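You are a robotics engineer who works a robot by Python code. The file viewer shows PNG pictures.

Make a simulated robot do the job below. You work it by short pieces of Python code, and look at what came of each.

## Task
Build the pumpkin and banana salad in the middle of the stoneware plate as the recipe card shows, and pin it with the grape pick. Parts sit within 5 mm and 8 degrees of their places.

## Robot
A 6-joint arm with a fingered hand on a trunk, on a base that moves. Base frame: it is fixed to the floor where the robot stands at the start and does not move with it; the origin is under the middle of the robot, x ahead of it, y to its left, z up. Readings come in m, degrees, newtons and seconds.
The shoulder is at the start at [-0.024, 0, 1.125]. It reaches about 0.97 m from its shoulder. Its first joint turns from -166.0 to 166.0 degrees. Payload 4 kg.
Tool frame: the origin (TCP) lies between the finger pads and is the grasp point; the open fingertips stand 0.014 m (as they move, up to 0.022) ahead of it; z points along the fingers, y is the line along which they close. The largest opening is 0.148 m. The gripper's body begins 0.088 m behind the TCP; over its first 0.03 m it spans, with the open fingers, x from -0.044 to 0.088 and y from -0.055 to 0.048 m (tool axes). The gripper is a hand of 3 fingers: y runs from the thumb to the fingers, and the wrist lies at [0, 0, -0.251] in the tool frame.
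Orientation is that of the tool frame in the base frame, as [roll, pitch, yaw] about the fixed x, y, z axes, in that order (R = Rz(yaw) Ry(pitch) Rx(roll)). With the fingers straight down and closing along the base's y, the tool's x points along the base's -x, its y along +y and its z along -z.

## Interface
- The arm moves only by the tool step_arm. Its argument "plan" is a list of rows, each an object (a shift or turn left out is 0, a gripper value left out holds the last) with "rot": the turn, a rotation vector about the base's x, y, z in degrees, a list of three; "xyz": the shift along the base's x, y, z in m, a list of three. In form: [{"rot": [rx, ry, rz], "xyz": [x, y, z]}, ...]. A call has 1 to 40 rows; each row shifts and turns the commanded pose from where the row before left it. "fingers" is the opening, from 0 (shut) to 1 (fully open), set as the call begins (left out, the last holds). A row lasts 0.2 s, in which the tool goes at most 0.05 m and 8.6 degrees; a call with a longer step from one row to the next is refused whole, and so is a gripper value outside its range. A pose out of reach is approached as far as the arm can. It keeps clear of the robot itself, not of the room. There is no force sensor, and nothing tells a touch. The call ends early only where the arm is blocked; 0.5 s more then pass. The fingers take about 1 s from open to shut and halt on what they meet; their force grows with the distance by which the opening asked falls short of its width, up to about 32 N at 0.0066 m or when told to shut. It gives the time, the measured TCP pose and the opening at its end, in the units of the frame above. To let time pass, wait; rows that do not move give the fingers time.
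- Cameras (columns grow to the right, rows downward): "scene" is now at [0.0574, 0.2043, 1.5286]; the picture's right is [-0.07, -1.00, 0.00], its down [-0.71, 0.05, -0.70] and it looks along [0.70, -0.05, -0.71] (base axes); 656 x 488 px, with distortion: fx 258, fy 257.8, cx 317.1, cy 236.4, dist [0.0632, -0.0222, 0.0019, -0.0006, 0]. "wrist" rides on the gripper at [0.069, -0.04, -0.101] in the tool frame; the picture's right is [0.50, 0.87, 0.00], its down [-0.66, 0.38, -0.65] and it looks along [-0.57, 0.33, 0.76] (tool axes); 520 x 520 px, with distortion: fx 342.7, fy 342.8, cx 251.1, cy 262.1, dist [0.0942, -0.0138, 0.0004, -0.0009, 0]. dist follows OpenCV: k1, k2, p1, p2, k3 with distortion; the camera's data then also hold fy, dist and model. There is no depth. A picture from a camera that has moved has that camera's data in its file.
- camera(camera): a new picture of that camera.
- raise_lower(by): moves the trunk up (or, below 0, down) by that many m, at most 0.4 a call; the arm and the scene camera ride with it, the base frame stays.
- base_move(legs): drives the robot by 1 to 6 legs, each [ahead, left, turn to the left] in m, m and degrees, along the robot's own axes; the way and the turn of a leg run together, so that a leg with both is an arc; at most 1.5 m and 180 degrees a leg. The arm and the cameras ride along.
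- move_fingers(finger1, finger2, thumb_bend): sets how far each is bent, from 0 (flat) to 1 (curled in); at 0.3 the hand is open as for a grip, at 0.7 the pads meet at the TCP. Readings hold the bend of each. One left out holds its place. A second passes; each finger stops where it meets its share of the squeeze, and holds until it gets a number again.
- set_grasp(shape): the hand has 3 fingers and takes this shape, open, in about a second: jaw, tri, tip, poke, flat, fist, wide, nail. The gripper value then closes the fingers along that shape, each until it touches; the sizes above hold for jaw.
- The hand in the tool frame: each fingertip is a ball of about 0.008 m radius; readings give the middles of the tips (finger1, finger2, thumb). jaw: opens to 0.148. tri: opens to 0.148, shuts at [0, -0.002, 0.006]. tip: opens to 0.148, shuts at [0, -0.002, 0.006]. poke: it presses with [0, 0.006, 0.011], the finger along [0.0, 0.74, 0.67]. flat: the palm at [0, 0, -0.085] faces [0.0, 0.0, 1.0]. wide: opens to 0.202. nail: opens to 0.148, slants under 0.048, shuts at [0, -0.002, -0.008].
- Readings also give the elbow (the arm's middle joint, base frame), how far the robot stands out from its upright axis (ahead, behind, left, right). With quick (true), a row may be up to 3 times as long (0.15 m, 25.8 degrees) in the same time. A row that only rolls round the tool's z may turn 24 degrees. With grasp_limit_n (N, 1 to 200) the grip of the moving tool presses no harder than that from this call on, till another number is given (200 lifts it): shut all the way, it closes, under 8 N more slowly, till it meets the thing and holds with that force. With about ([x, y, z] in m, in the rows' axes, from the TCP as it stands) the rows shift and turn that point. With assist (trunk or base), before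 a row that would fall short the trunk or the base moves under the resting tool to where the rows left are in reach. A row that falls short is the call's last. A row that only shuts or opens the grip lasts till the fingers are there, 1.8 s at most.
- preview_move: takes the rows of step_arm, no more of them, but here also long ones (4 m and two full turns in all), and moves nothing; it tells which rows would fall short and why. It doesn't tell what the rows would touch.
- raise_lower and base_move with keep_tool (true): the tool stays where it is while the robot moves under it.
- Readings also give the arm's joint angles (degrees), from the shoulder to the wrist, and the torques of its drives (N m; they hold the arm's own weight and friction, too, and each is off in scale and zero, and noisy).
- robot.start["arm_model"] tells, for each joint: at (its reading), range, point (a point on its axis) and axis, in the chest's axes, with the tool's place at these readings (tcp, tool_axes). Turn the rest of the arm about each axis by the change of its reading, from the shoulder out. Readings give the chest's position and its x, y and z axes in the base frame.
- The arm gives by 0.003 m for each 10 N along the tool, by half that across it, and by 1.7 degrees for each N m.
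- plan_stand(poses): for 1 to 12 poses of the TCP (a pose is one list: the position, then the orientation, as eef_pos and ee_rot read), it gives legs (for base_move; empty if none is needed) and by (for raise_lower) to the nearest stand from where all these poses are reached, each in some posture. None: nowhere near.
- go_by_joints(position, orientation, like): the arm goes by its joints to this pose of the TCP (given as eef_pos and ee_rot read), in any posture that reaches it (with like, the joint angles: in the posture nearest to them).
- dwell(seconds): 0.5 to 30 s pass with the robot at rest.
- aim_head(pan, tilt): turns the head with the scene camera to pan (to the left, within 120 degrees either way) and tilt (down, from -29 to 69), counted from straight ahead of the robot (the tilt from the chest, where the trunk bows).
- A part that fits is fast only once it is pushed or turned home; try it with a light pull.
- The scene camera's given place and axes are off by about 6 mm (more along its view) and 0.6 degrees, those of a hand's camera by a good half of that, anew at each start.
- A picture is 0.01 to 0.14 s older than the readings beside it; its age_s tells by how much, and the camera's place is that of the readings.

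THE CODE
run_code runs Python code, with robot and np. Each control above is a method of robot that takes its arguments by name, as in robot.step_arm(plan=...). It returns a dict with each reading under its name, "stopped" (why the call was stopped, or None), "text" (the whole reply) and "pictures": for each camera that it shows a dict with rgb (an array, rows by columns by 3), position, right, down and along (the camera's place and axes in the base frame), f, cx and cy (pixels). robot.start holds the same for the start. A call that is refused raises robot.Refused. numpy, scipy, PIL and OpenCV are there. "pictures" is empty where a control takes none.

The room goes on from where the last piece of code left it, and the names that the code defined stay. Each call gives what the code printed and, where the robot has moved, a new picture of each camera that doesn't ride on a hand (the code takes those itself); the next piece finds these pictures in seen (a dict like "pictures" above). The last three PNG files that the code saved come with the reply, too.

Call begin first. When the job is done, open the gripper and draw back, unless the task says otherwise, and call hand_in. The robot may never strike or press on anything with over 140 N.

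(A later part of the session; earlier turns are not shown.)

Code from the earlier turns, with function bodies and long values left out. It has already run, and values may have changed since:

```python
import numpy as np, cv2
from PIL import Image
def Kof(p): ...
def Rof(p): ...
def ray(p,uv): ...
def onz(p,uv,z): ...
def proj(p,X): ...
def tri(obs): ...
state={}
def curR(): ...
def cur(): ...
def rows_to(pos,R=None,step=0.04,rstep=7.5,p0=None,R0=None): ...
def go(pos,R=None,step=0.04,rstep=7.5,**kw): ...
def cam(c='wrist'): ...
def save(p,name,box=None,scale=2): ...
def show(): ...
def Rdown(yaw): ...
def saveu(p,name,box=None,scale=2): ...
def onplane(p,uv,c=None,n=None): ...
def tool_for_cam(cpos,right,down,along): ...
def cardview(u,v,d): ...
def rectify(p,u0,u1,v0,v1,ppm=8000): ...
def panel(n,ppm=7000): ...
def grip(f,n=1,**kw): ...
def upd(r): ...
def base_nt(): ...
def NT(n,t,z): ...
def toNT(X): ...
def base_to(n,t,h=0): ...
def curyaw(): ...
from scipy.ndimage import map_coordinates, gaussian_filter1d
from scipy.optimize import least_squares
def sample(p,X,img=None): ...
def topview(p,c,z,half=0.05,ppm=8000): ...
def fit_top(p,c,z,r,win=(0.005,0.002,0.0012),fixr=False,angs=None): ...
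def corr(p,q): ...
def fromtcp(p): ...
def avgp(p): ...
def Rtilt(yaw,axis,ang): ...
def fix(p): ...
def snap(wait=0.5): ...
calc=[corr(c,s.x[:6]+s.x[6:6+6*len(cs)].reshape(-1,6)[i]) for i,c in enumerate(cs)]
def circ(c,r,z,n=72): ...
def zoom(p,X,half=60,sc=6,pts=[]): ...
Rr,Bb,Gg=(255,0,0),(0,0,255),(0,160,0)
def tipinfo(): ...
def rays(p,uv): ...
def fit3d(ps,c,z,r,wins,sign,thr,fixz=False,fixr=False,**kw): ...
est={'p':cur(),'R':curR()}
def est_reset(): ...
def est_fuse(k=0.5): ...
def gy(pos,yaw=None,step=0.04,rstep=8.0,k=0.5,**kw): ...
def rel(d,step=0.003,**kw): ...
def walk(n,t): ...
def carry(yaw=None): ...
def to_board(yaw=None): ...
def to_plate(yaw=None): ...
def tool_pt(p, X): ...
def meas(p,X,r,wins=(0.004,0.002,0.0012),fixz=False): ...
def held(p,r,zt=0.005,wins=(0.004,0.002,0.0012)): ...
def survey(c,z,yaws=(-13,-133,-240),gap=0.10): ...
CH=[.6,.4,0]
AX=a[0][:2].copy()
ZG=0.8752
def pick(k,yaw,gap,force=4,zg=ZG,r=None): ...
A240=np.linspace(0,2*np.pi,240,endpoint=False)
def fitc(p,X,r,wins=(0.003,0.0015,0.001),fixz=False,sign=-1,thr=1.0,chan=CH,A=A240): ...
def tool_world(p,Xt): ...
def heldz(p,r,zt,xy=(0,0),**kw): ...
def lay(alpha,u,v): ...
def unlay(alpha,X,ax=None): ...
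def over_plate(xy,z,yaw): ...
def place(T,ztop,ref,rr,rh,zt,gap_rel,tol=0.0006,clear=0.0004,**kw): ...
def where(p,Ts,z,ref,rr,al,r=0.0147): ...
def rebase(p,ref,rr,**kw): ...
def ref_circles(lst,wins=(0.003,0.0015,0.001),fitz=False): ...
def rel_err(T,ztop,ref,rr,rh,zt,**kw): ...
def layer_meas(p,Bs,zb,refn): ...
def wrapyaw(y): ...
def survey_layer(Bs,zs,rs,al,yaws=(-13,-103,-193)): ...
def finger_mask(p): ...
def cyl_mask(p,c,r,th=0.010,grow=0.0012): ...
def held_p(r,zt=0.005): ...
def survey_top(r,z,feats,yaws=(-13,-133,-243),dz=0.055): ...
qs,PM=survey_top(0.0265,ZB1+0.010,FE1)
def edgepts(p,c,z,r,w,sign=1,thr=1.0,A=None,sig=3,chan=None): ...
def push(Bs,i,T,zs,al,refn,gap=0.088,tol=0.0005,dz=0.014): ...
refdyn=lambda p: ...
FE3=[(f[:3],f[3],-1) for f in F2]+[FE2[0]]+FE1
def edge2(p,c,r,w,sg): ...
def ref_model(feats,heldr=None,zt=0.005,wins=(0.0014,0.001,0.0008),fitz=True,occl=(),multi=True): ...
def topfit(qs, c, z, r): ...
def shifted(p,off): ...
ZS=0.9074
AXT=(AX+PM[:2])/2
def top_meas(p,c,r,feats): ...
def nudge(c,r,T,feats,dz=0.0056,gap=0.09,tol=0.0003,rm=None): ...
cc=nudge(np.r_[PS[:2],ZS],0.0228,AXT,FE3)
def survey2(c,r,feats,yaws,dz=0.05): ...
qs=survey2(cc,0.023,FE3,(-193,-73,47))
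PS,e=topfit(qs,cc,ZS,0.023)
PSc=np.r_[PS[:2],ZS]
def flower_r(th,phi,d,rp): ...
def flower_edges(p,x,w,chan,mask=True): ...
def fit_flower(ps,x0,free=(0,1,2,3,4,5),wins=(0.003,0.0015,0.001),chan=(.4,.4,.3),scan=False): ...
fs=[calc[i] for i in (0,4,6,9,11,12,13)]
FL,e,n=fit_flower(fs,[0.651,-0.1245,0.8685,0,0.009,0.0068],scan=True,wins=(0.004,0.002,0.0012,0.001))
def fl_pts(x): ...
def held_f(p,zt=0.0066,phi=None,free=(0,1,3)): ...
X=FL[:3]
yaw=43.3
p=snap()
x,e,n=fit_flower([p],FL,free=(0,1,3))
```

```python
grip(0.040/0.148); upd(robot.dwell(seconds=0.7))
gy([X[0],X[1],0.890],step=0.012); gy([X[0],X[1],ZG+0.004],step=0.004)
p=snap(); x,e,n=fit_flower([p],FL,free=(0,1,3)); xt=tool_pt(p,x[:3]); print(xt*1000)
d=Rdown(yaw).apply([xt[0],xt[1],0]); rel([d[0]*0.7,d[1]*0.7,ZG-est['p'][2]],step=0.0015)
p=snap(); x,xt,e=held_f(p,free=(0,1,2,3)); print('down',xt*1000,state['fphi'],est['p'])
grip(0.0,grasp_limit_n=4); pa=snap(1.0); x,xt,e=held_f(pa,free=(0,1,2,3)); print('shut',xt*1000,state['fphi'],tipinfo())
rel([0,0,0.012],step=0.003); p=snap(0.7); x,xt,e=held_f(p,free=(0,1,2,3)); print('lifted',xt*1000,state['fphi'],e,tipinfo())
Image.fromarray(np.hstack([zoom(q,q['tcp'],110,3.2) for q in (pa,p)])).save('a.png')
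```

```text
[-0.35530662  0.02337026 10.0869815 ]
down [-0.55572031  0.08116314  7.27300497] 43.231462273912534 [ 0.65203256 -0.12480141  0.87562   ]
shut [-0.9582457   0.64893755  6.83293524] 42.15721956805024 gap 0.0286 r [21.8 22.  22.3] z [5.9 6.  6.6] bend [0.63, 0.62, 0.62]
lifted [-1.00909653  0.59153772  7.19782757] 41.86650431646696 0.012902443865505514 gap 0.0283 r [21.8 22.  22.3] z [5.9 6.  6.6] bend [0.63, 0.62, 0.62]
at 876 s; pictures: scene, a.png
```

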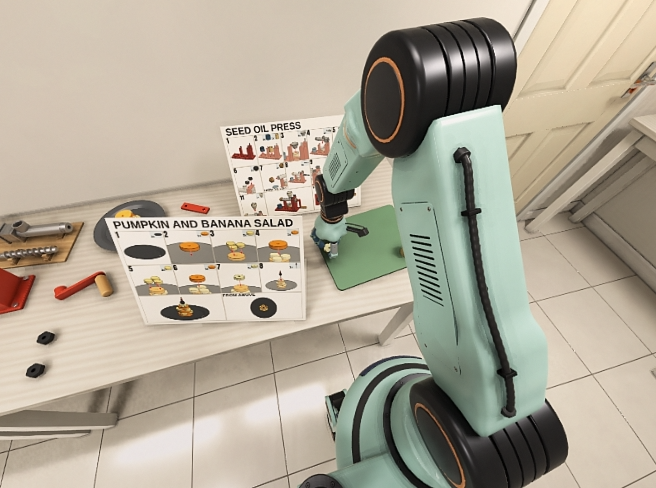

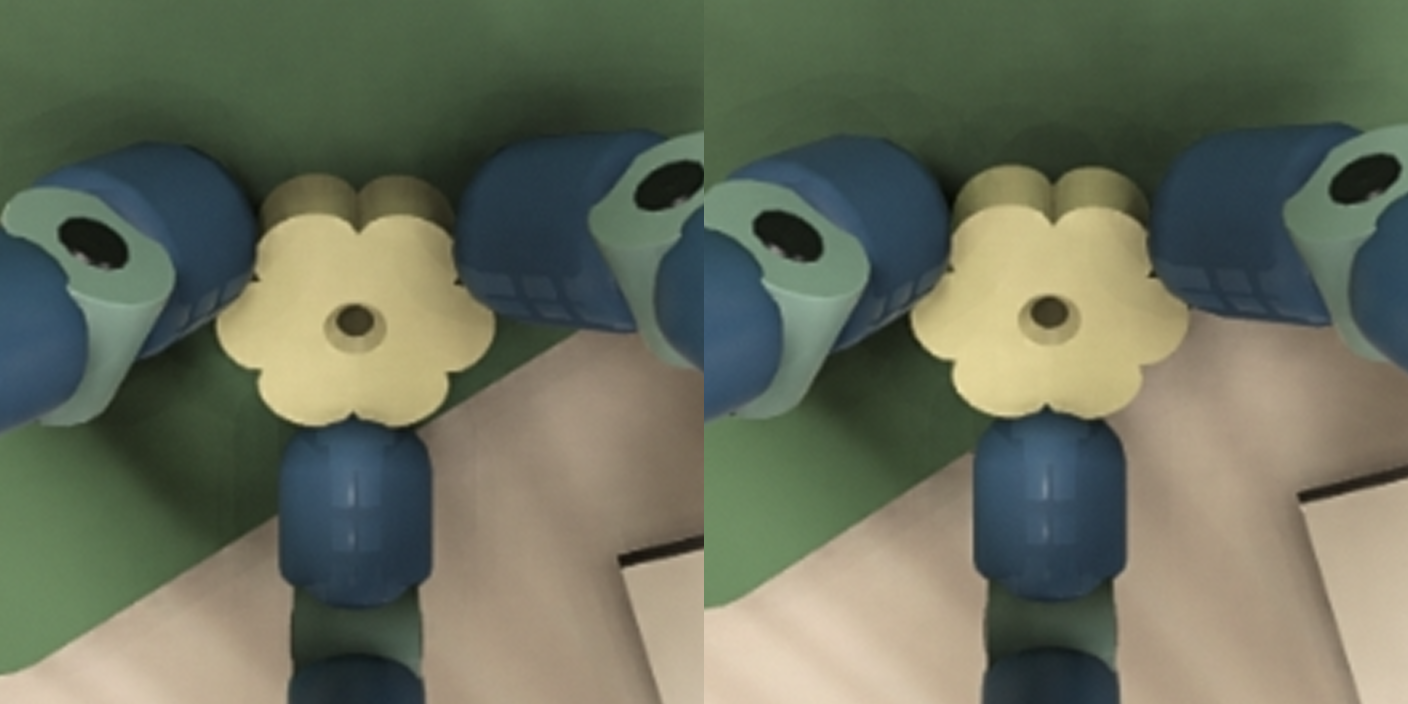

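```python
gy([X[0],X[1]-0.005,0.92],step=0.015); gy([X[0],-0.2,1.0],step=0.025)
to_plate(-41.6)
over_plate(AXT,0.955,-41.6)
FE4=[(PSc,0.02282,-1),(PSc,0.0036,1)]+FE3
refm=ref_model(FE4,0.017,zt=0.007)
hf=lambda p: held_f(p,zt=0.007,free=(0,1,2,3))
TF=(AXT+PS[:2])/2
d,p=rel_err(TF,ZS+0.0095,refm,None,hf,0.007); refm(p,'a.png'); print(state['fphi']%60,tipinfo())
rel(d+[0,0,0.010],step=0.010)
d,p=rel_err(TF,ZS+0.0095,refm,None,hf,0.007); refm(p,'b.png'); print(state['fphi']%60,tipinfo())
```

```text
base [ 0.14  0.35 -0.07]
base [ 0.2   0.35 -0.17]
 to go [ -3.1   1.6 -29.6] held [-1.6  0.9  7.8] 0.12 ref [-0.4  1.8  1.2] 0.12 [86, 31, 63, 36, 17, 105, 44, 34]
16.53335789331296 gap 0.0309 r [22.  21.6 22.2] z [6.  5.  4.9] bend [0.63, 0.63, 0.62]
 to go [  0.1   0.3 -10.6] held [-1.6  0.9  7.8] 0.19 ref [-0.8  0.5 -0.4] 0.11 [30, 18, 56, 22, 27, 112, 45, 11]
16.593575371990177 gap 0.0309 r [22.  21.6 22.2] z [6.  5.  4.9] bend [0.63, 0.63, 0.62]
at 897 s; pictures: scene, a.png, b.png
```

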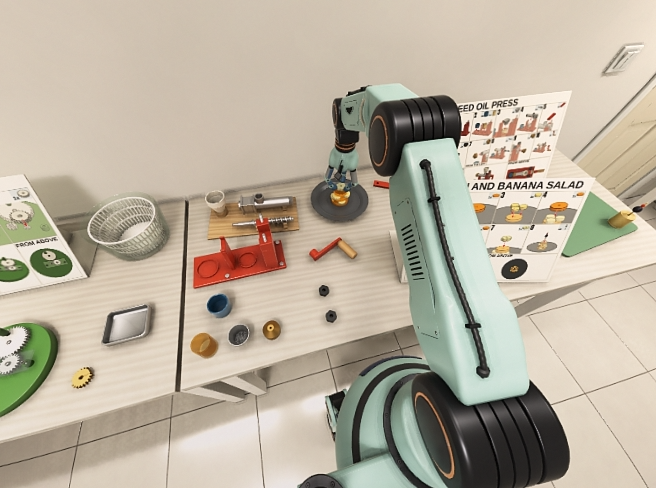

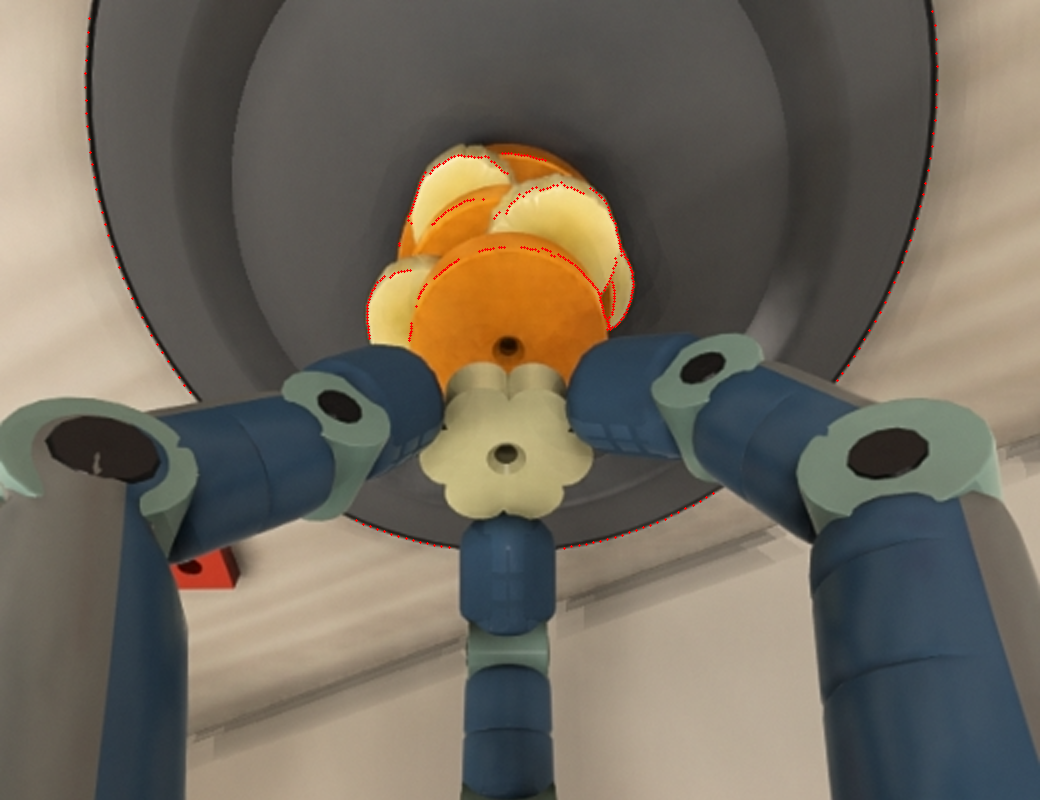

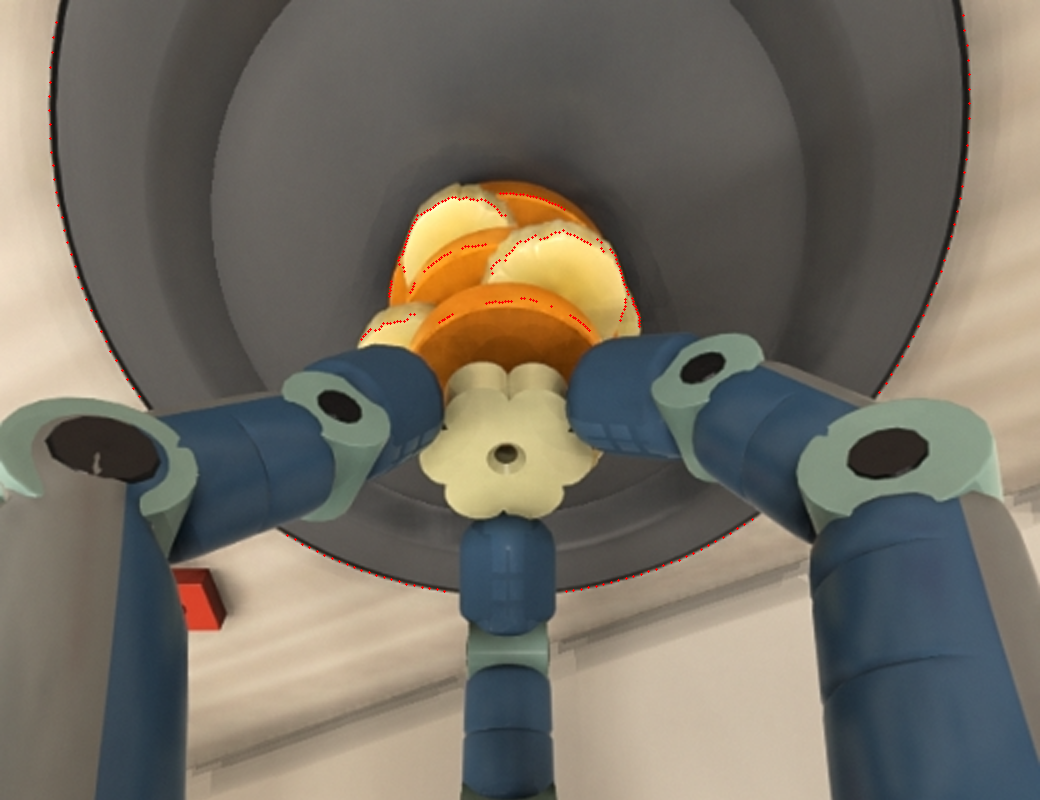

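```python
hf=lambda p: held_f(p,zt=0.007,free=(0,1,3))
pc=place(TF,ZS+0.0095,refm,None,hf,0.007,0.037,tol=0.00035,clear=0.0002)
ZF=ZS+0.0095
qs=survey2(np.r_[TF,ZF],0.017,[FE4[0]]+FE3,(47,-73,-193))
FP,e,n=fit_flower(qs,[TF[0],TF[1],ZF,np.radians(17),FL[4],FL[5]]); print(FP,(FP[:2]-PS[:2])*1000,(FP[:2]-AX)*1000,np.degrees(FP[3])%60,(FP[2]-ZS)*1000,e)
PS2,e=topfit(qs,PS,ZS,0.0228); print(PS2,(PS2[:2]-AX)*1000)
Image.fromarray(np.hstack([topview(q,AX,ZF,0.05,5000) for q in qs])).save('b.png')
```

```text
to go [  0.7   0.2 -11.4] held [-1.1  0.6  7. ] 0.11 ref [-0.8  0.5 -0.5] 0.11 [21, 18, 56, 18, 26, 112, 45, 10]
 to go [  1.2  -0.8 -11.4] held [-0.8  0.3  7. ] 0.41 ref [-0.3  1.3 -0.1] 0.11 [14, 16, 55, 10, 22, 113, 44, 14]
 to go [-0.2  0.8 -3.6] held [-1.4  0.4  7. ] 0.22 ref [0.  0.7 0.1] 0.11 [14, 10, 47, 7, 20, 112, 43, 10]
 to go [ 0.1 -0.3 -3.6] held [-1.1  0.2  7. ] 0.26 ref [-0.5  0.2  0.5] 0.1 [6, 10, 48, 13, 25, 112, 46]
 to go [-0.1 -0.3  0.4] held [-1.2  0.3  7. ] 0.18 ref [0.3 1.  0.6] 0.11 [19, 46, 15, 10, 19, 107, 42, 7]
 to go [ 0.7 -0.2  0.4] held [-0.6 -0.2  7. ] 0.1 ref [0.3 1.  0.5] 0.11 [37, 48, 18, 8, 20, 111, 42]
gap 0.0376 r [26.7 25.2 25.3] z [6.2 6.1 4.7] bend [0.6, 0.6, 0.6]
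[ 0.69 -0.12 -0.37] 0.12 [160, 60, 47, 49, 35, 9, 128, 40, 42]
[ 0.06 -0.55  0.38] 0.1 [177, 48, 58, 47, 32, 126, 41, 37]
[-0.11 -0.16  0.59] 0.13 [187, 49, 46, 58, 22, 127, 36, 41]
[0.72756971 0.53201136 0.91697462 0.26182223 0.00977489 0.00688092] [-1.09027484  0.45423851] [-0.96774545  0.55305442] 15.001308810631867 9.574620812593636 0.09920486445764293
[0.72866046 0.53157486 0.90751522 0.02292039] [0.12300965 0.11655238]
at 919 s; pictures: scene, a.png, b.png
```

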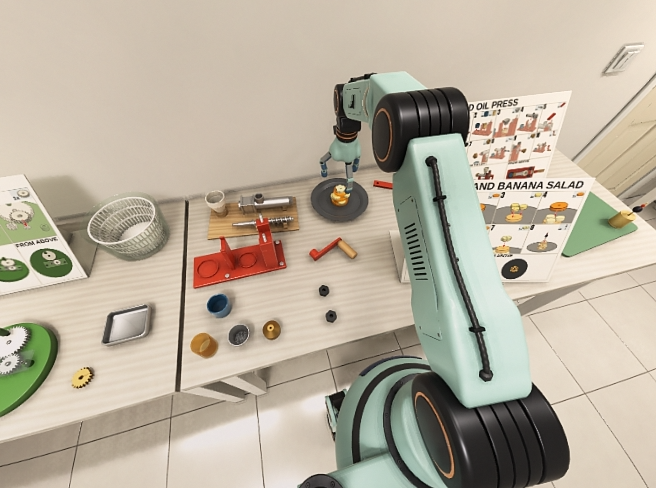

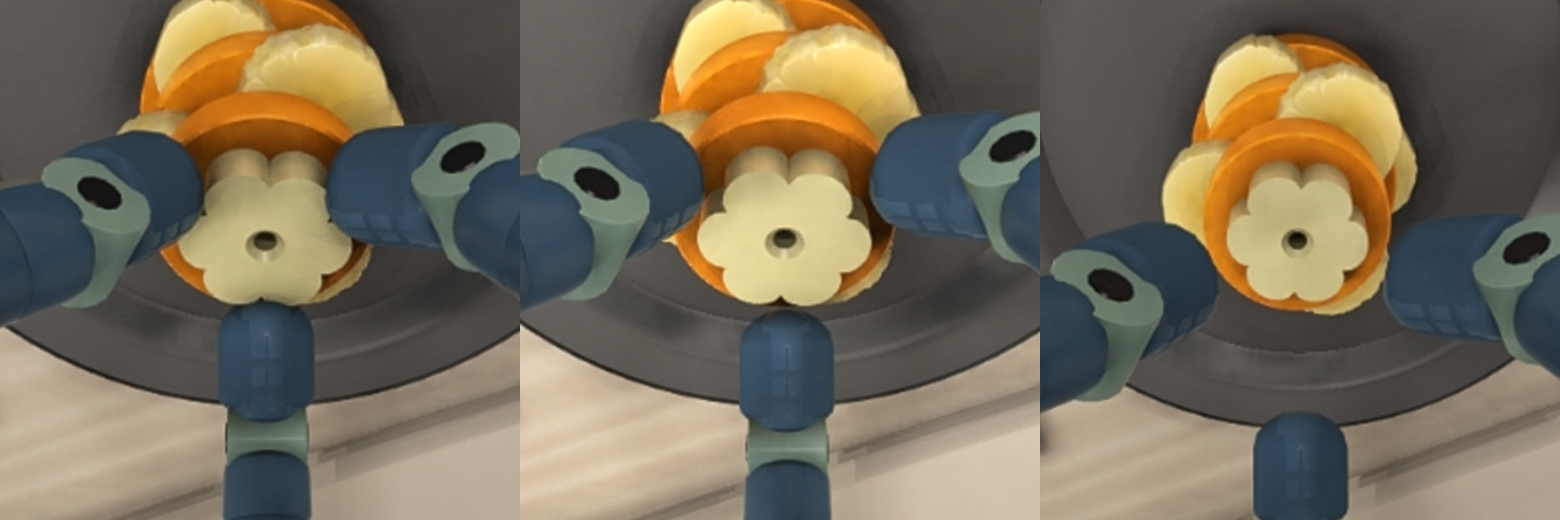

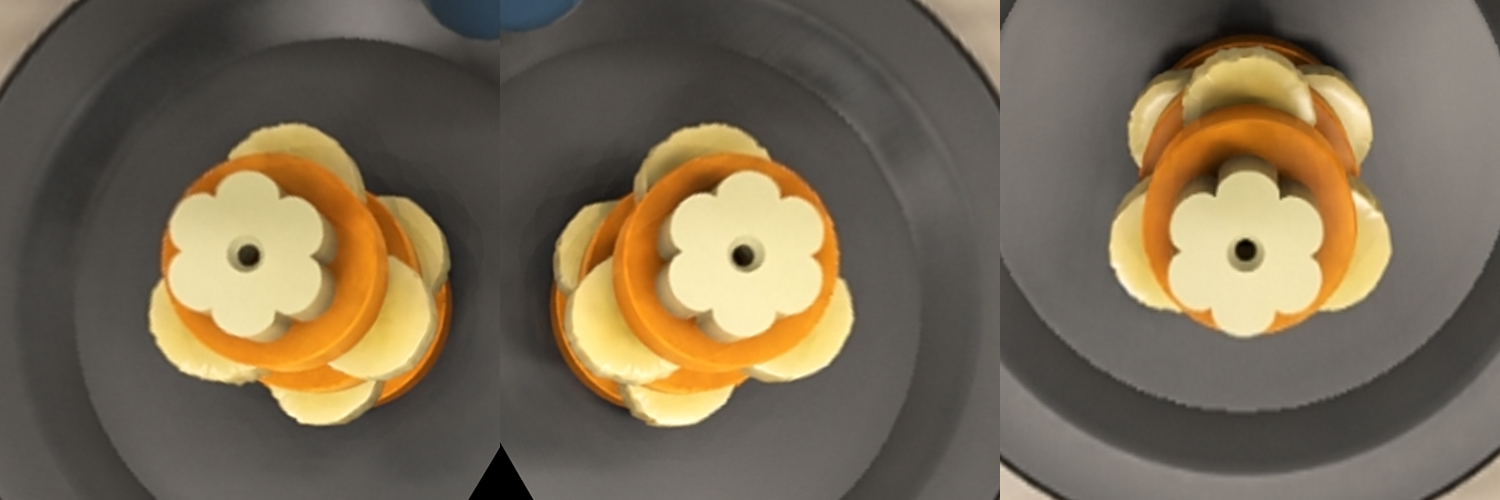

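```python
FE5=[FE4[0]]+FE3
def fl_meas(p,F):
    off,e,n=ref_model(FE5,occl=[(F[:3],0.017,-1)])(p); q=shifted(p,off)
    x,e2,n=fit_flower([q],F,free=(0,1,3)); return x,off,(round(e,2),round(e2,2))
F=FP.copy(); ang=np.degrees(F[3])-30; u=np.array([np.cos(np.radians(ang)),np.sin(np.radians(ang))]); v=np.array([-u[1],u[0]]); need=TF-F[:2]
yaw=[y for y in [wrapyaw(ang+180-o) for o in (30,150,270)] if -235<=y<=80][0]; print(ang,yaw,need@u,need@v)
gap=0.08; rt=gap/2+0.0078; z=ZS+0.0167
grip(gap/0.148); s0=F[:2]+u*(rt-0.0272)
gy([s0[0],s0[1],z+0.035],yaw); gy([s0[0],s0[1],z+0.008],step=0.012); gy([s0[0],s0[1],z+0.001],step=0.003)
trav=0; first=[]
for it in range(16):
    p=snap(); F,off,e=fl_meas(p,F); tc=tool_world(p,[0,0,0])-off; td=(F[:2]-tc[:2])@u+rt
    if it<2: first.append(F[:2].copy())
    mv=F[:2]-np.mean(first,0); rem=(need-mv)@u
    print(f' trav {trav*1000:.1f} rem {rem*1000:.2f} side {(need-mv)@v*1000:.2f} tipdist {td*1000:.1f} tipside {(tc[:2]-F[:2])@v*1000:.1f} dz {(tc[2]-z)*1000:.1f} ang {np.degrees(F[3]):.1f} abs {((F[:2]-TF)*1000).round(2)}',e)
    if rem<0.00035 or trav>0.008: break
    st=0.001 if it==0 else max(0.0004,min(0.001,(rem+max(0,td-0.0245))*0.5))
    rel(np.r_[u*st+v*np.clip(-(tc[:2]-F[:2])@v*0.6,-0.001,0.001),np.clip((z-tc[2])*0.7,-0.001,0.001) if it<2 else 0],step=0.001); trav+=st
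save(p,'a.png',(80,40,420,380),2.5)
rel(np.r_[-u*0.003,0],step=0.0015); rel([0,0,0.035],step=0.009)
qs=survey2(F[:3],0.017,FE5,(47,-73,-193))
FP,e,n=fit_flower(qs,F); print(FP,(FP[:2]-PS[:2])*1000,(FP[:2]-AX)*1000,np.degrees(FP[3])%60,(FP[2]-ZS)*1000,e)
PS2,e=topfit(qs,PS,ZS,0.0228); print(PS2,(PS2[:2]-AX)*1000)
```

```text
-14.998691189368133 -224.99869118936815 0.0011129755630234074 -0.0001782555860515744
 trav 0.0 rem 1.11 side -0.18 tipdist 28.0 tipside -0.4 dz 1.6 ang 14.9 abs [-0.93  0.5 ] (np.float64(0.11), np.float64(0.1))
 trav 1.0 rem 1.10 side -0.13 tipdist 27.0 tipside -0.0 dz 0.6 ang 15.0 abs [-0.93  0.4 ] (np.float64(0.12), np.float64(0.1))
 trav 2.0 rem 1.07 side -0.23 tipdist 26.0 tipside 0.3 dz -0.2 ang 14.9 abs [-0.88  0.49] (np.float64(0.12), np.float64(0.1))
 trav 3.0 rem 1.11 side -0.21 tipdist 24.7 tipside -0.4 dz -0.2 ang 14.9 abs [-0.92  0.48] (np.float64(0.12), np.float64(0.1))
 trav 3.6 rem 0.88 side -0.10 tipdist 24.0 tipside -0.1 dz -0.2 ang 14.8 abs [-0.72  0.31] (np.float64(0.12), np.float64(0.1))
 trav 4.1 rem 0.84 side -0.10 tipdist 24.0 tipside -0.1 dz -0.1 ang 14.7 abs [-0.69  0.31] (np.float64(0.13), np.float64(0.1))
 trav 4.5 rem 0.01 side -0.19 tipdist 23.9 tipside 0.2 dz -0.1 ang 14.4 abs [0.14 0.17] (np.float64(0.11), np.float64(0.1))
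[ 0.37 -0.35  1.05] 0.12 [163, 59, 49, 50, 33, 7, 130, 42, 41]
[-0.44  0.63  0.55] 0.1 [168, 46, 61, 44, 36, 11, 128, 41, 40]
[0.01 0.86 0.44] 0.12 [171, 44, 47, 59, 20, 10, 128, 40, 39]
[0.72862213 0.53165906 0.91713649 0.25394267 0.00982794 0.00684288] [-0.03785198  0.10193778] [0.08467741 0.20075369] 14.549843073311102 9.736494041264754 0.10056071660874237
[0.7287169  0.53154316 0.90755624 0.02292862] [0.17944744 0.0848532 ]
at 947 s; pictures: scene, a.png
```

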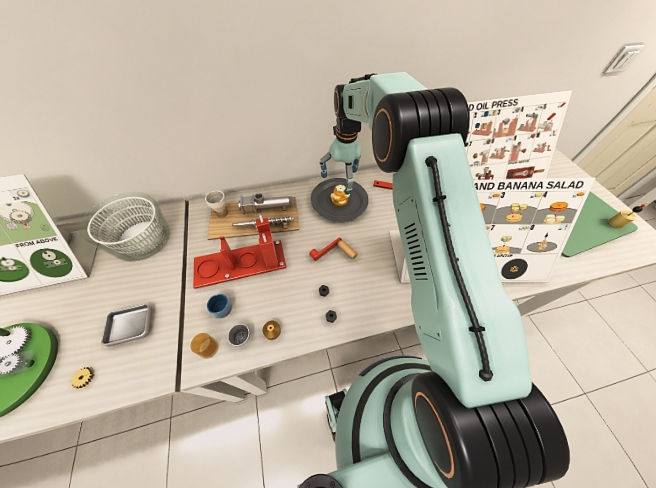

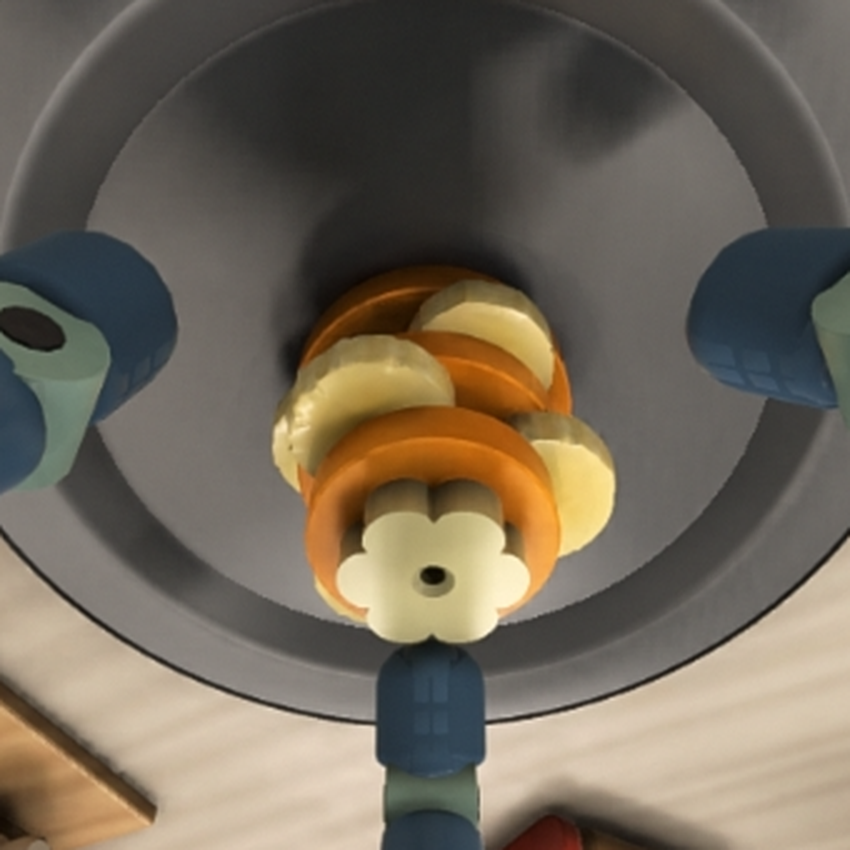

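```python
ZF=0.9171; FPc=FP.copy()
pk=tri([(calc[3],(230+441/5,280+985/5)),(calc[1],(202.5,256.5)),(calc[0],(60,64))]); print('top of stick',pk)
gr=tri([(calc[3],(230+407/5,280+677/5)),(calc[1],(207,233)),(calc[0],(81,51))]); print('grape',gr)
to_board(-30)
G=gr[0]; grip(0.12/0.148)
gy([G[0]-0.07,G[1],1.10],-30); gy([G[0]-0.075,G[1],1.02]); k1=snap()
gy([G[0]-0.02,G[1]+0.07,1.03],-120); gy([G[0],G[1]+0.075,1.02]); k2=snap()
Image.fromarray(np.hstack([zoom(q,G,90,4.2,[([G,pk[0]],Gg)]) for q in (k1,k2)])).save('a.png')
```

```text
top of stick (array([ 0.65521551, -0.36700738,  0.96524783]), [array([-0.2, -0.6]), array([-0.4,  0.5]), array([0.6, 0.6])])
grape (array([ 0.65589675, -0.36793251,  0.93404026]), [array([-0.4, -0.4]), array([-0.3,  0.2]), array([0. , 0.7])])
base [ 0.138 -0.358 -0.17 ]
at 969 s; pictures: scene, a.png
```

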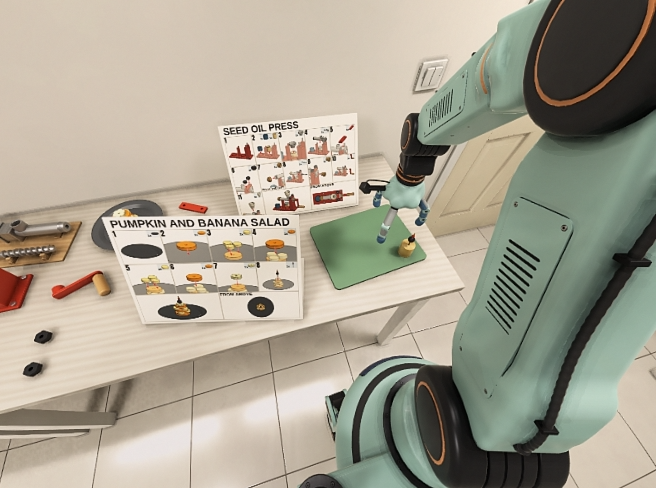

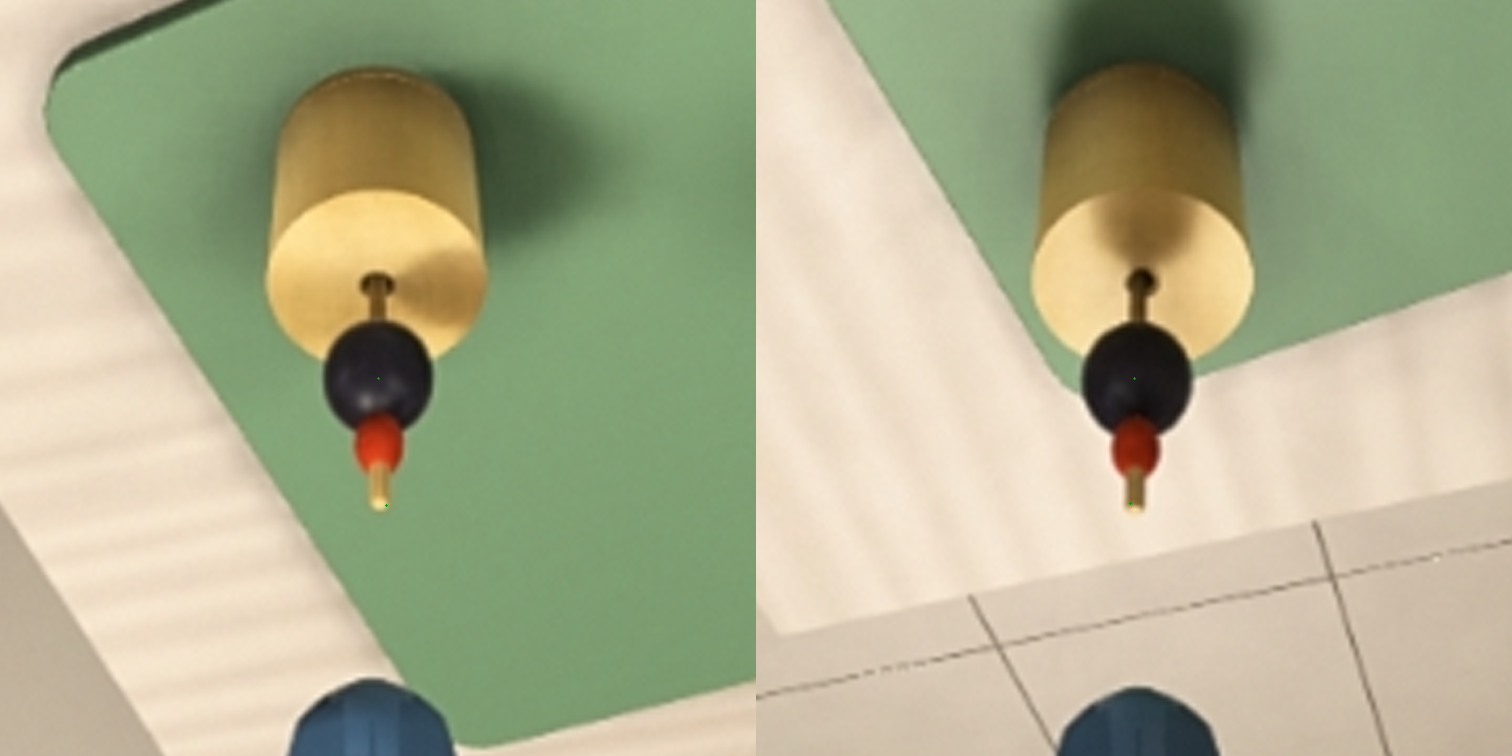

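```python
def unzoom(p,X,half,sc,uv): return proj(p,X)[0]+(np.array(uv)-half*sc)/sc
H=fit3d([k1,k2],G,0.903,0.021,(0.004,0.002,0.001),-1,1.0,chan=CH,A=A240); print('holder',H)
pts={}
for nm,a_,b_ in [('top',(379,503),(1135-756,508)),('berry',(379,446),(1136-756,449)),('grape',(378,377),(1137-756,379)),('hole',(377,285),(1142-756,283))]:
    pts[nm],e=tri([(k1,unzoom(k1,G,90,4.2,a_)),(k2,unzoom(k2,G,90,4.2,b_))]); print(nm,pts[nm],e)
dist=((pts['grape']-k1['position'])@k1['along']); print('grape dia',110/4.2*dist/342.7,'berry',48/4.2*((pts['berry']-k1['position'])@k1['along'])/342.7,'stick',18/4.2*((pts['top']-k1['position'])@k1['along'])/342.7)
p=calc[3]
def on_axis(p,uv,c):
    o,d=ray(p,uv); t=((c[:2]-o[:2])@d[:2])/(d[:2]@d[:2]); return o+t*d
for nm,uv in [('hole',(383,456)),('gbot',(394,579)),('gtop',(420,775)),('btop',(433,892)),('top',(443,983))]:
    print(nm,on_axis(p,(230+uv[0]/5-.4,280+uv[1]/5-.4),pts['grape']))
```

```text
holder (array([ 0.65722532, -0.36821228,  0.90576428,  0.0200707 ]), np.float64(0.2249171148420888), 362)
top [ 0.65576522 -0.36821429  0.96464033] [array([-0.3,  0.4]), array([-0.3, -0.4])]
berry [ 0.65598568 -0.36808483  0.9513948 ] [array([-0.2,  0.3]), array([-0.3, -0.3])]
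grape [ 0.65622014 -0.36810437  0.93373685] [array([-0.2,  0.3]), array([-0.3, -0.3])]
hole [ 0.65721349 -0.36810345  0.90588357] [array([-0.3,  0.4]), array([-0.3, -0.4])]
grape dia 0.018441079076576102 berry 0.007597085160793431 stick 0.002721978569115293
hole [ 0.65680351 -0.36831423  0.90535974]
gbot [ 0.65600165 -0.36802475  0.92206607]
gtop [ 0.65576748 -0.36793881  0.94489629]
btop [ 0.65538413 -0.36779673  0.95663348]
top [ 0.65509635 -0.36768894  0.96495464]
at 969 s; pictures: none, as the robot has not moved
```

```python
G=pts['grape'].copy(); yaw=-120
gy([G[0],G[1],1.02],yaw); grip(0.036/0.148); upd(robot.dwell(seconds=0.7))
gy([G[0],G[1],0.99],step=0.015); gy([G[0],G[1],0.96],step=0.008); gy([G[0],G[1],G[2]+0.008],step=0.005)
g0=snap(); Ht=H[0]
x,e,n=fitc(g0,Ht[:3],Ht[3],fixz=True); off=x-Ht[:3]; print('holder off',off*1000,e,n,'grape in tool',tool_pt(g0,G+off)*1000)
Image.fromarray(zoom(g0,G,130,4,[([G+off,pts['top']+off,pts['hole']+off],Gg)])).save('a.png')
```

```text
holder off [-0.44461282  1.0431247   0.        ] 0.09544192849043898 142 grape in tool [0.06956931 0.5408567  7.34803572]
at 976 s; pictures: scene, a.png
```

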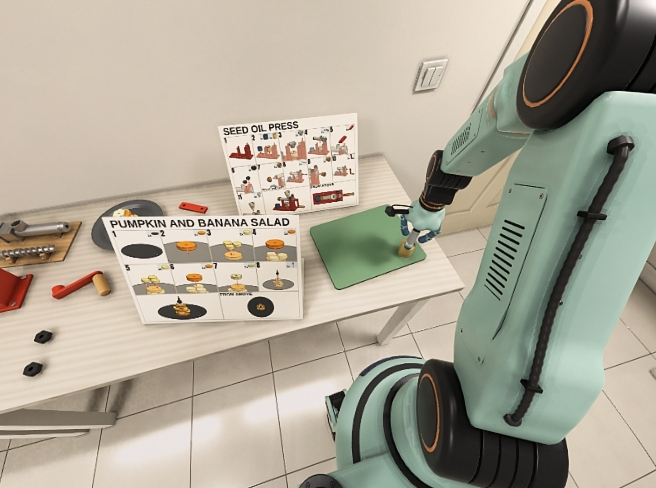

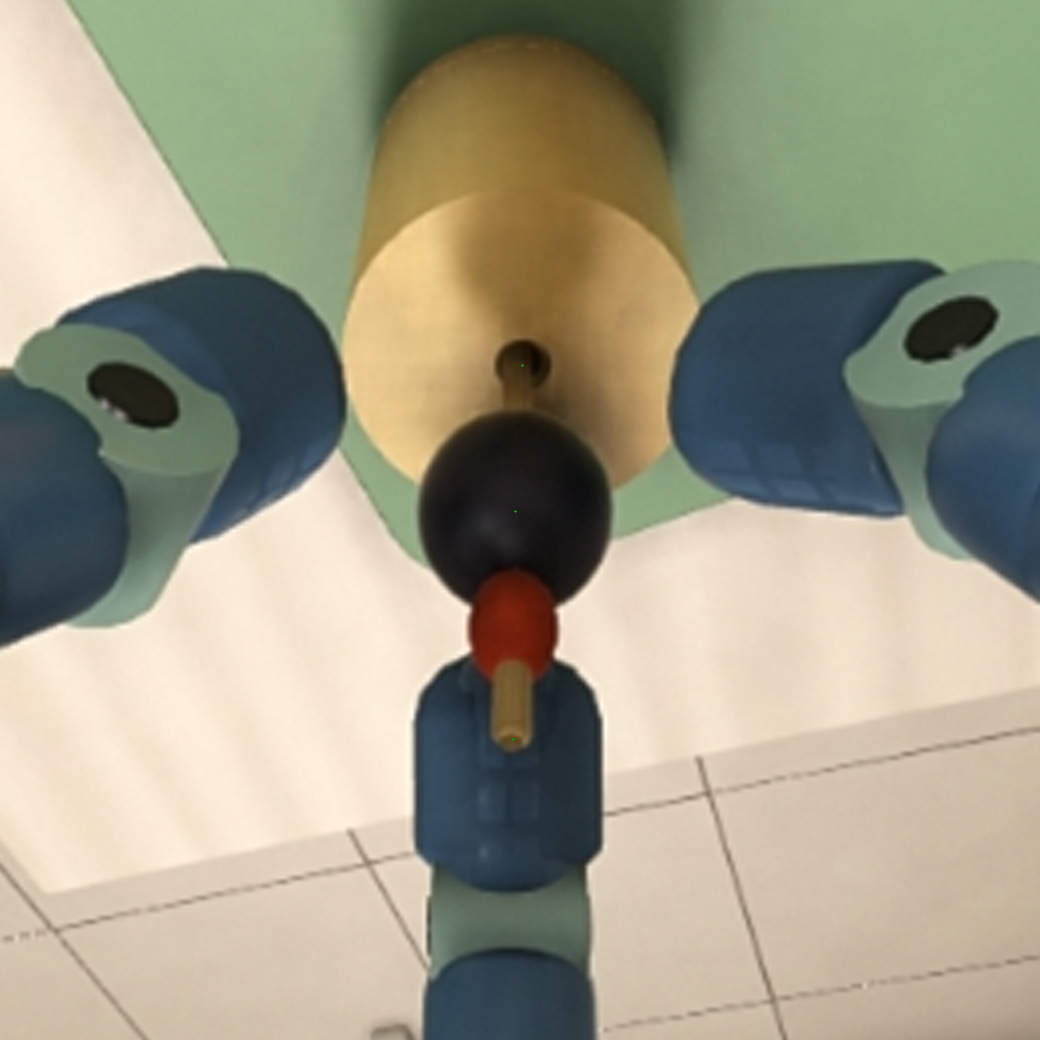

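```python
rel([0.001,0.0006,0]); grip(0.0,grasp_limit_n=5); g1=snap(1.0); print(tipinfo())
x,e,n=fitc(g1,Ht[:3],Ht[3],fixz=True); print('holder off',(x-Ht[:3])*1000,e,n,'axis in tool',tool_pt(g1,x)*1000)
rel([0,0,0.010],step=0.002); g2=snap(); print(tipinfo())
x,e,n=fitc(g2,Ht[:3],Ht[3]); print('holder off',(x-Ht[:3])*1000,e,n,'axis in tool',tool_pt(g2,x)*1000)
def crop(p,box=(190,60,320,300),sc=4): return np.array(Image.fromarray(p['rgb']).crop(box).resize(((box[2]-box[0])*sc,(box[3]-box[1])*sc),Image.BICUBIC))
Image.fromarray(np.hstack([crop(q) for q in (g0,g1,g2)])).save('a.png')
```

```text
gap 0.0163 r [14.7 16.2 14.6] z [6.1 5.3 5.7] bend [0.66, 0.66, 0.66]
holder off [0.18565691 0.25628961 0.        ] 0.007327541830082218 61 axis in tool [-0.87701048  1.27929203 35.28196579]
gap 0.0163 r [14.7 16.2 14.6] z [6.1 5.3 5.7] bend [0.66, 0.66, 0.66]
holder off [-0.82988608  0.14444098 -0.5236677 ] 0.006299274717165224 102 axis in tool [-0.34889071  1.03016035 45.08773054]
at 981 s; pictures: scene, a.png
```

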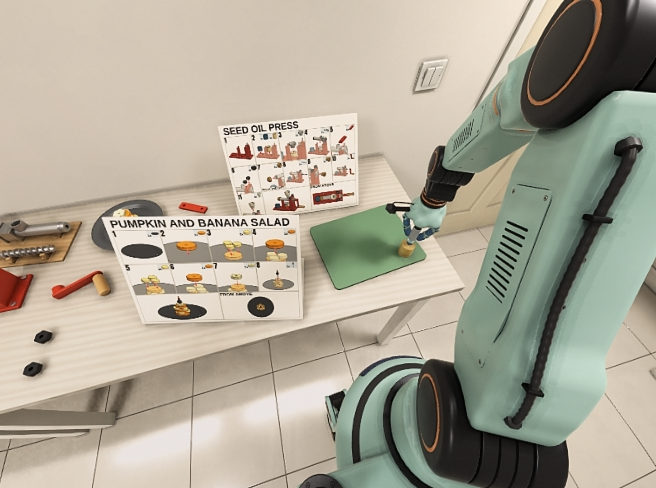

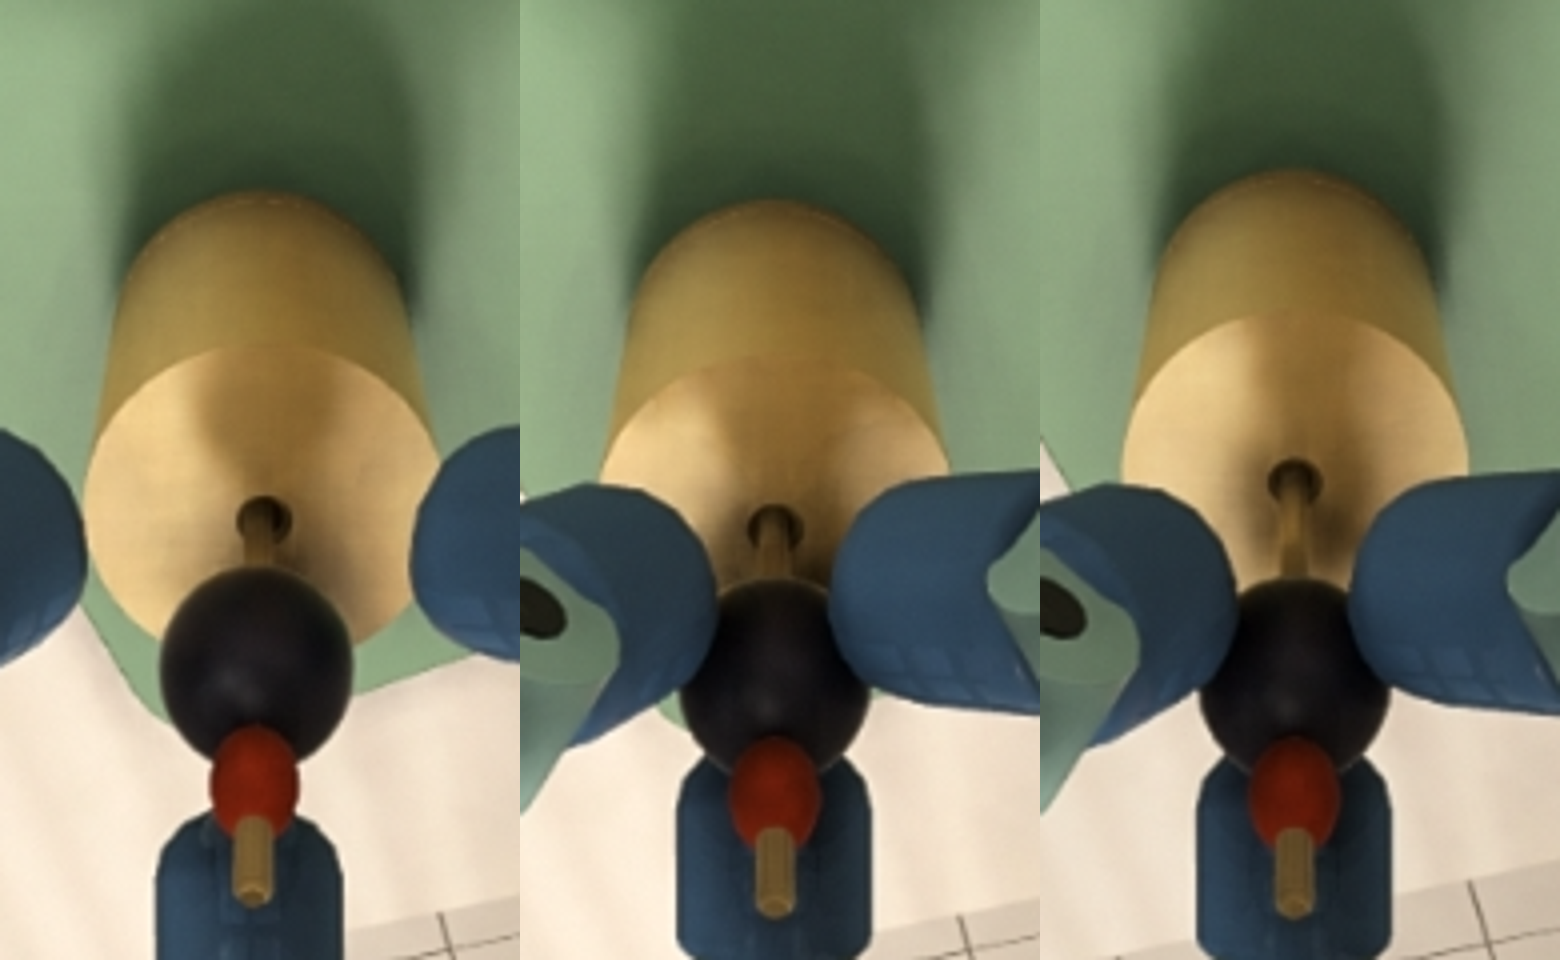

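```python
gs=[]
for dz in (0.025,0.008,0.006,0.02):
    rel([0,0,dz],step=0.004); q=snap(); gs.append(q)
    x,e,n=fitc(q,Ht[:3],Ht[3]); print('holder off',((x-Ht[:3])*1000).round(1),'axis in tool',(tool_pt(q,x)*1000).round(1),tipinfo())
Image.fromarray(np.hstack([crop(q,(220,100,290,300),5) for q in gs])).save('a.png')
```

```text
holder off [-0.4 -0.3  0.3] axis in tool [-0.6  0.9 70.4] gap 0.0162 r [14.3 16.2 14.6] z [6.6 5.3 5.7] bend [0.66, 0.66, 0.66]
holder off [-1.1  0.2 -0. ] axis in tool [-0.6  0.9 78.9] gap 0.0162 r [14.3 16.2 14.6] z [6.6 5.3 5.7] bend [0.66, 0.66, 0.65]
holder off [-0.  -0.1 -0.6] axis in tool [-0.7  0.8 84. ] gap 0.0162 r [14.3 16.2 14.6] z [6.6 5.3 5.7] bend [0.66, 0.66, 0.65]
holder off [ 0.2 -0.3  0.3] axis in tool [ -0.5   1.  104.6] gap 0.0163 r [14.3 16.2 14.6] z [6.6 5.3 5.7] bend [0.66, 0.66, 0.65]
at 987 s; pictures: scene, a.png
```

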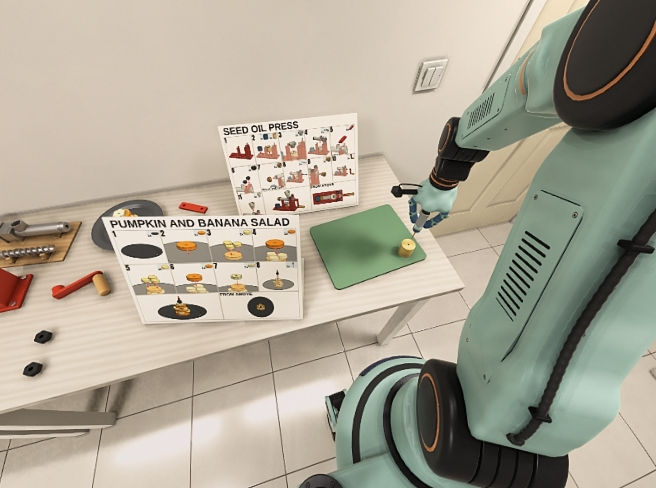

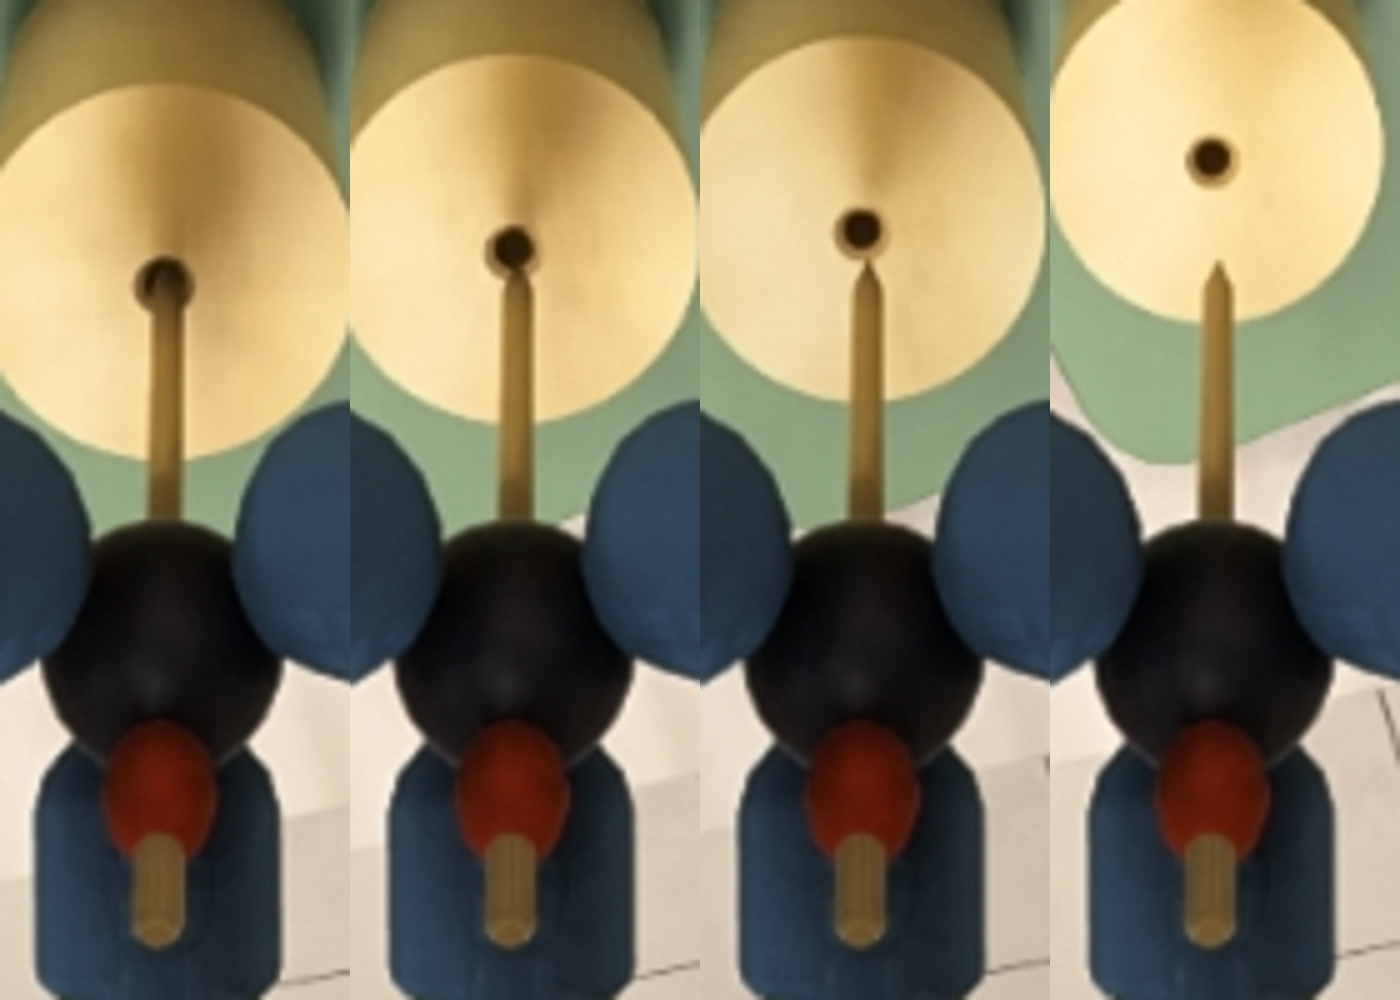

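```python
def tool_ray(p,uv):
    o,d=ray(p,uv); a=tool_pt(p,o); b=tool_pt(p,o+d); return a,(b-a)
def at_tz(p,uv,z): a,d=tool_ray(p,uv); return a+d*(z-a[2])/d[2]
q=gs[-1]
gT=at_tz(q,(252.2,229.2),0.0073); tT_=at_tz(q,(251.8,285.2),0.0073-0.0309); print(gT*1000,tT_*1000)
for z in (0.072,0.074,0.076,0.078): print(at_tz(q,(253.2,151.2),z)*1000)
print('before grip',at_tz(g0,(190+256/4-.4,60+667/4-.4),0.00735)*1000,at_tz(g0,(190+253/4-.4,60+890/4-.4),0.00735-0.0309)*1000)
def carry(yaw=None):
    n,t,h=base_nt(); gy(NT(n+0.42,t-0.03,1.25),yaw,step=0.03)
to_plate(-73)
gy(NT(0.74,0.32,1.2)); gy([FPc[0],FPc[1],1.06],step=0.03); gy([FPc[0],FPc[1],1.015],step=0.015)
q2=snap(); print(tipinfo())
Image.fromarray(np.hstack([crop(q,(200,60,310,300),4) for q in (gs[-1],q2)])).save('a.png')
```

```text
[-1.33521451  0.64428558  7.3       ] [ -1.21774496   0.14493796 -23.6       ]
[ 1.73790801  0.0760133  72.        ]
[ 1.00018832  0.52728362 74.        ]
[ 0.26246863  0.97855394 76.        ]
[-0.47525106  1.42982426 78.        ]
before grip [0.06016052 0.46068272 7.35      ] [  0.09855654  -0.23035756 -23.55      ]
base [ 0.138  0.345 -0.17 ]
base [ 0.199  0.35  -0.07 ]
gap 0.0163 r [14.3 16.2 15.3] z [6.6 5.3 4.4] bend [0.66, 0.66, 0.65]
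at 1004 s; pictures: scene, a.png
```

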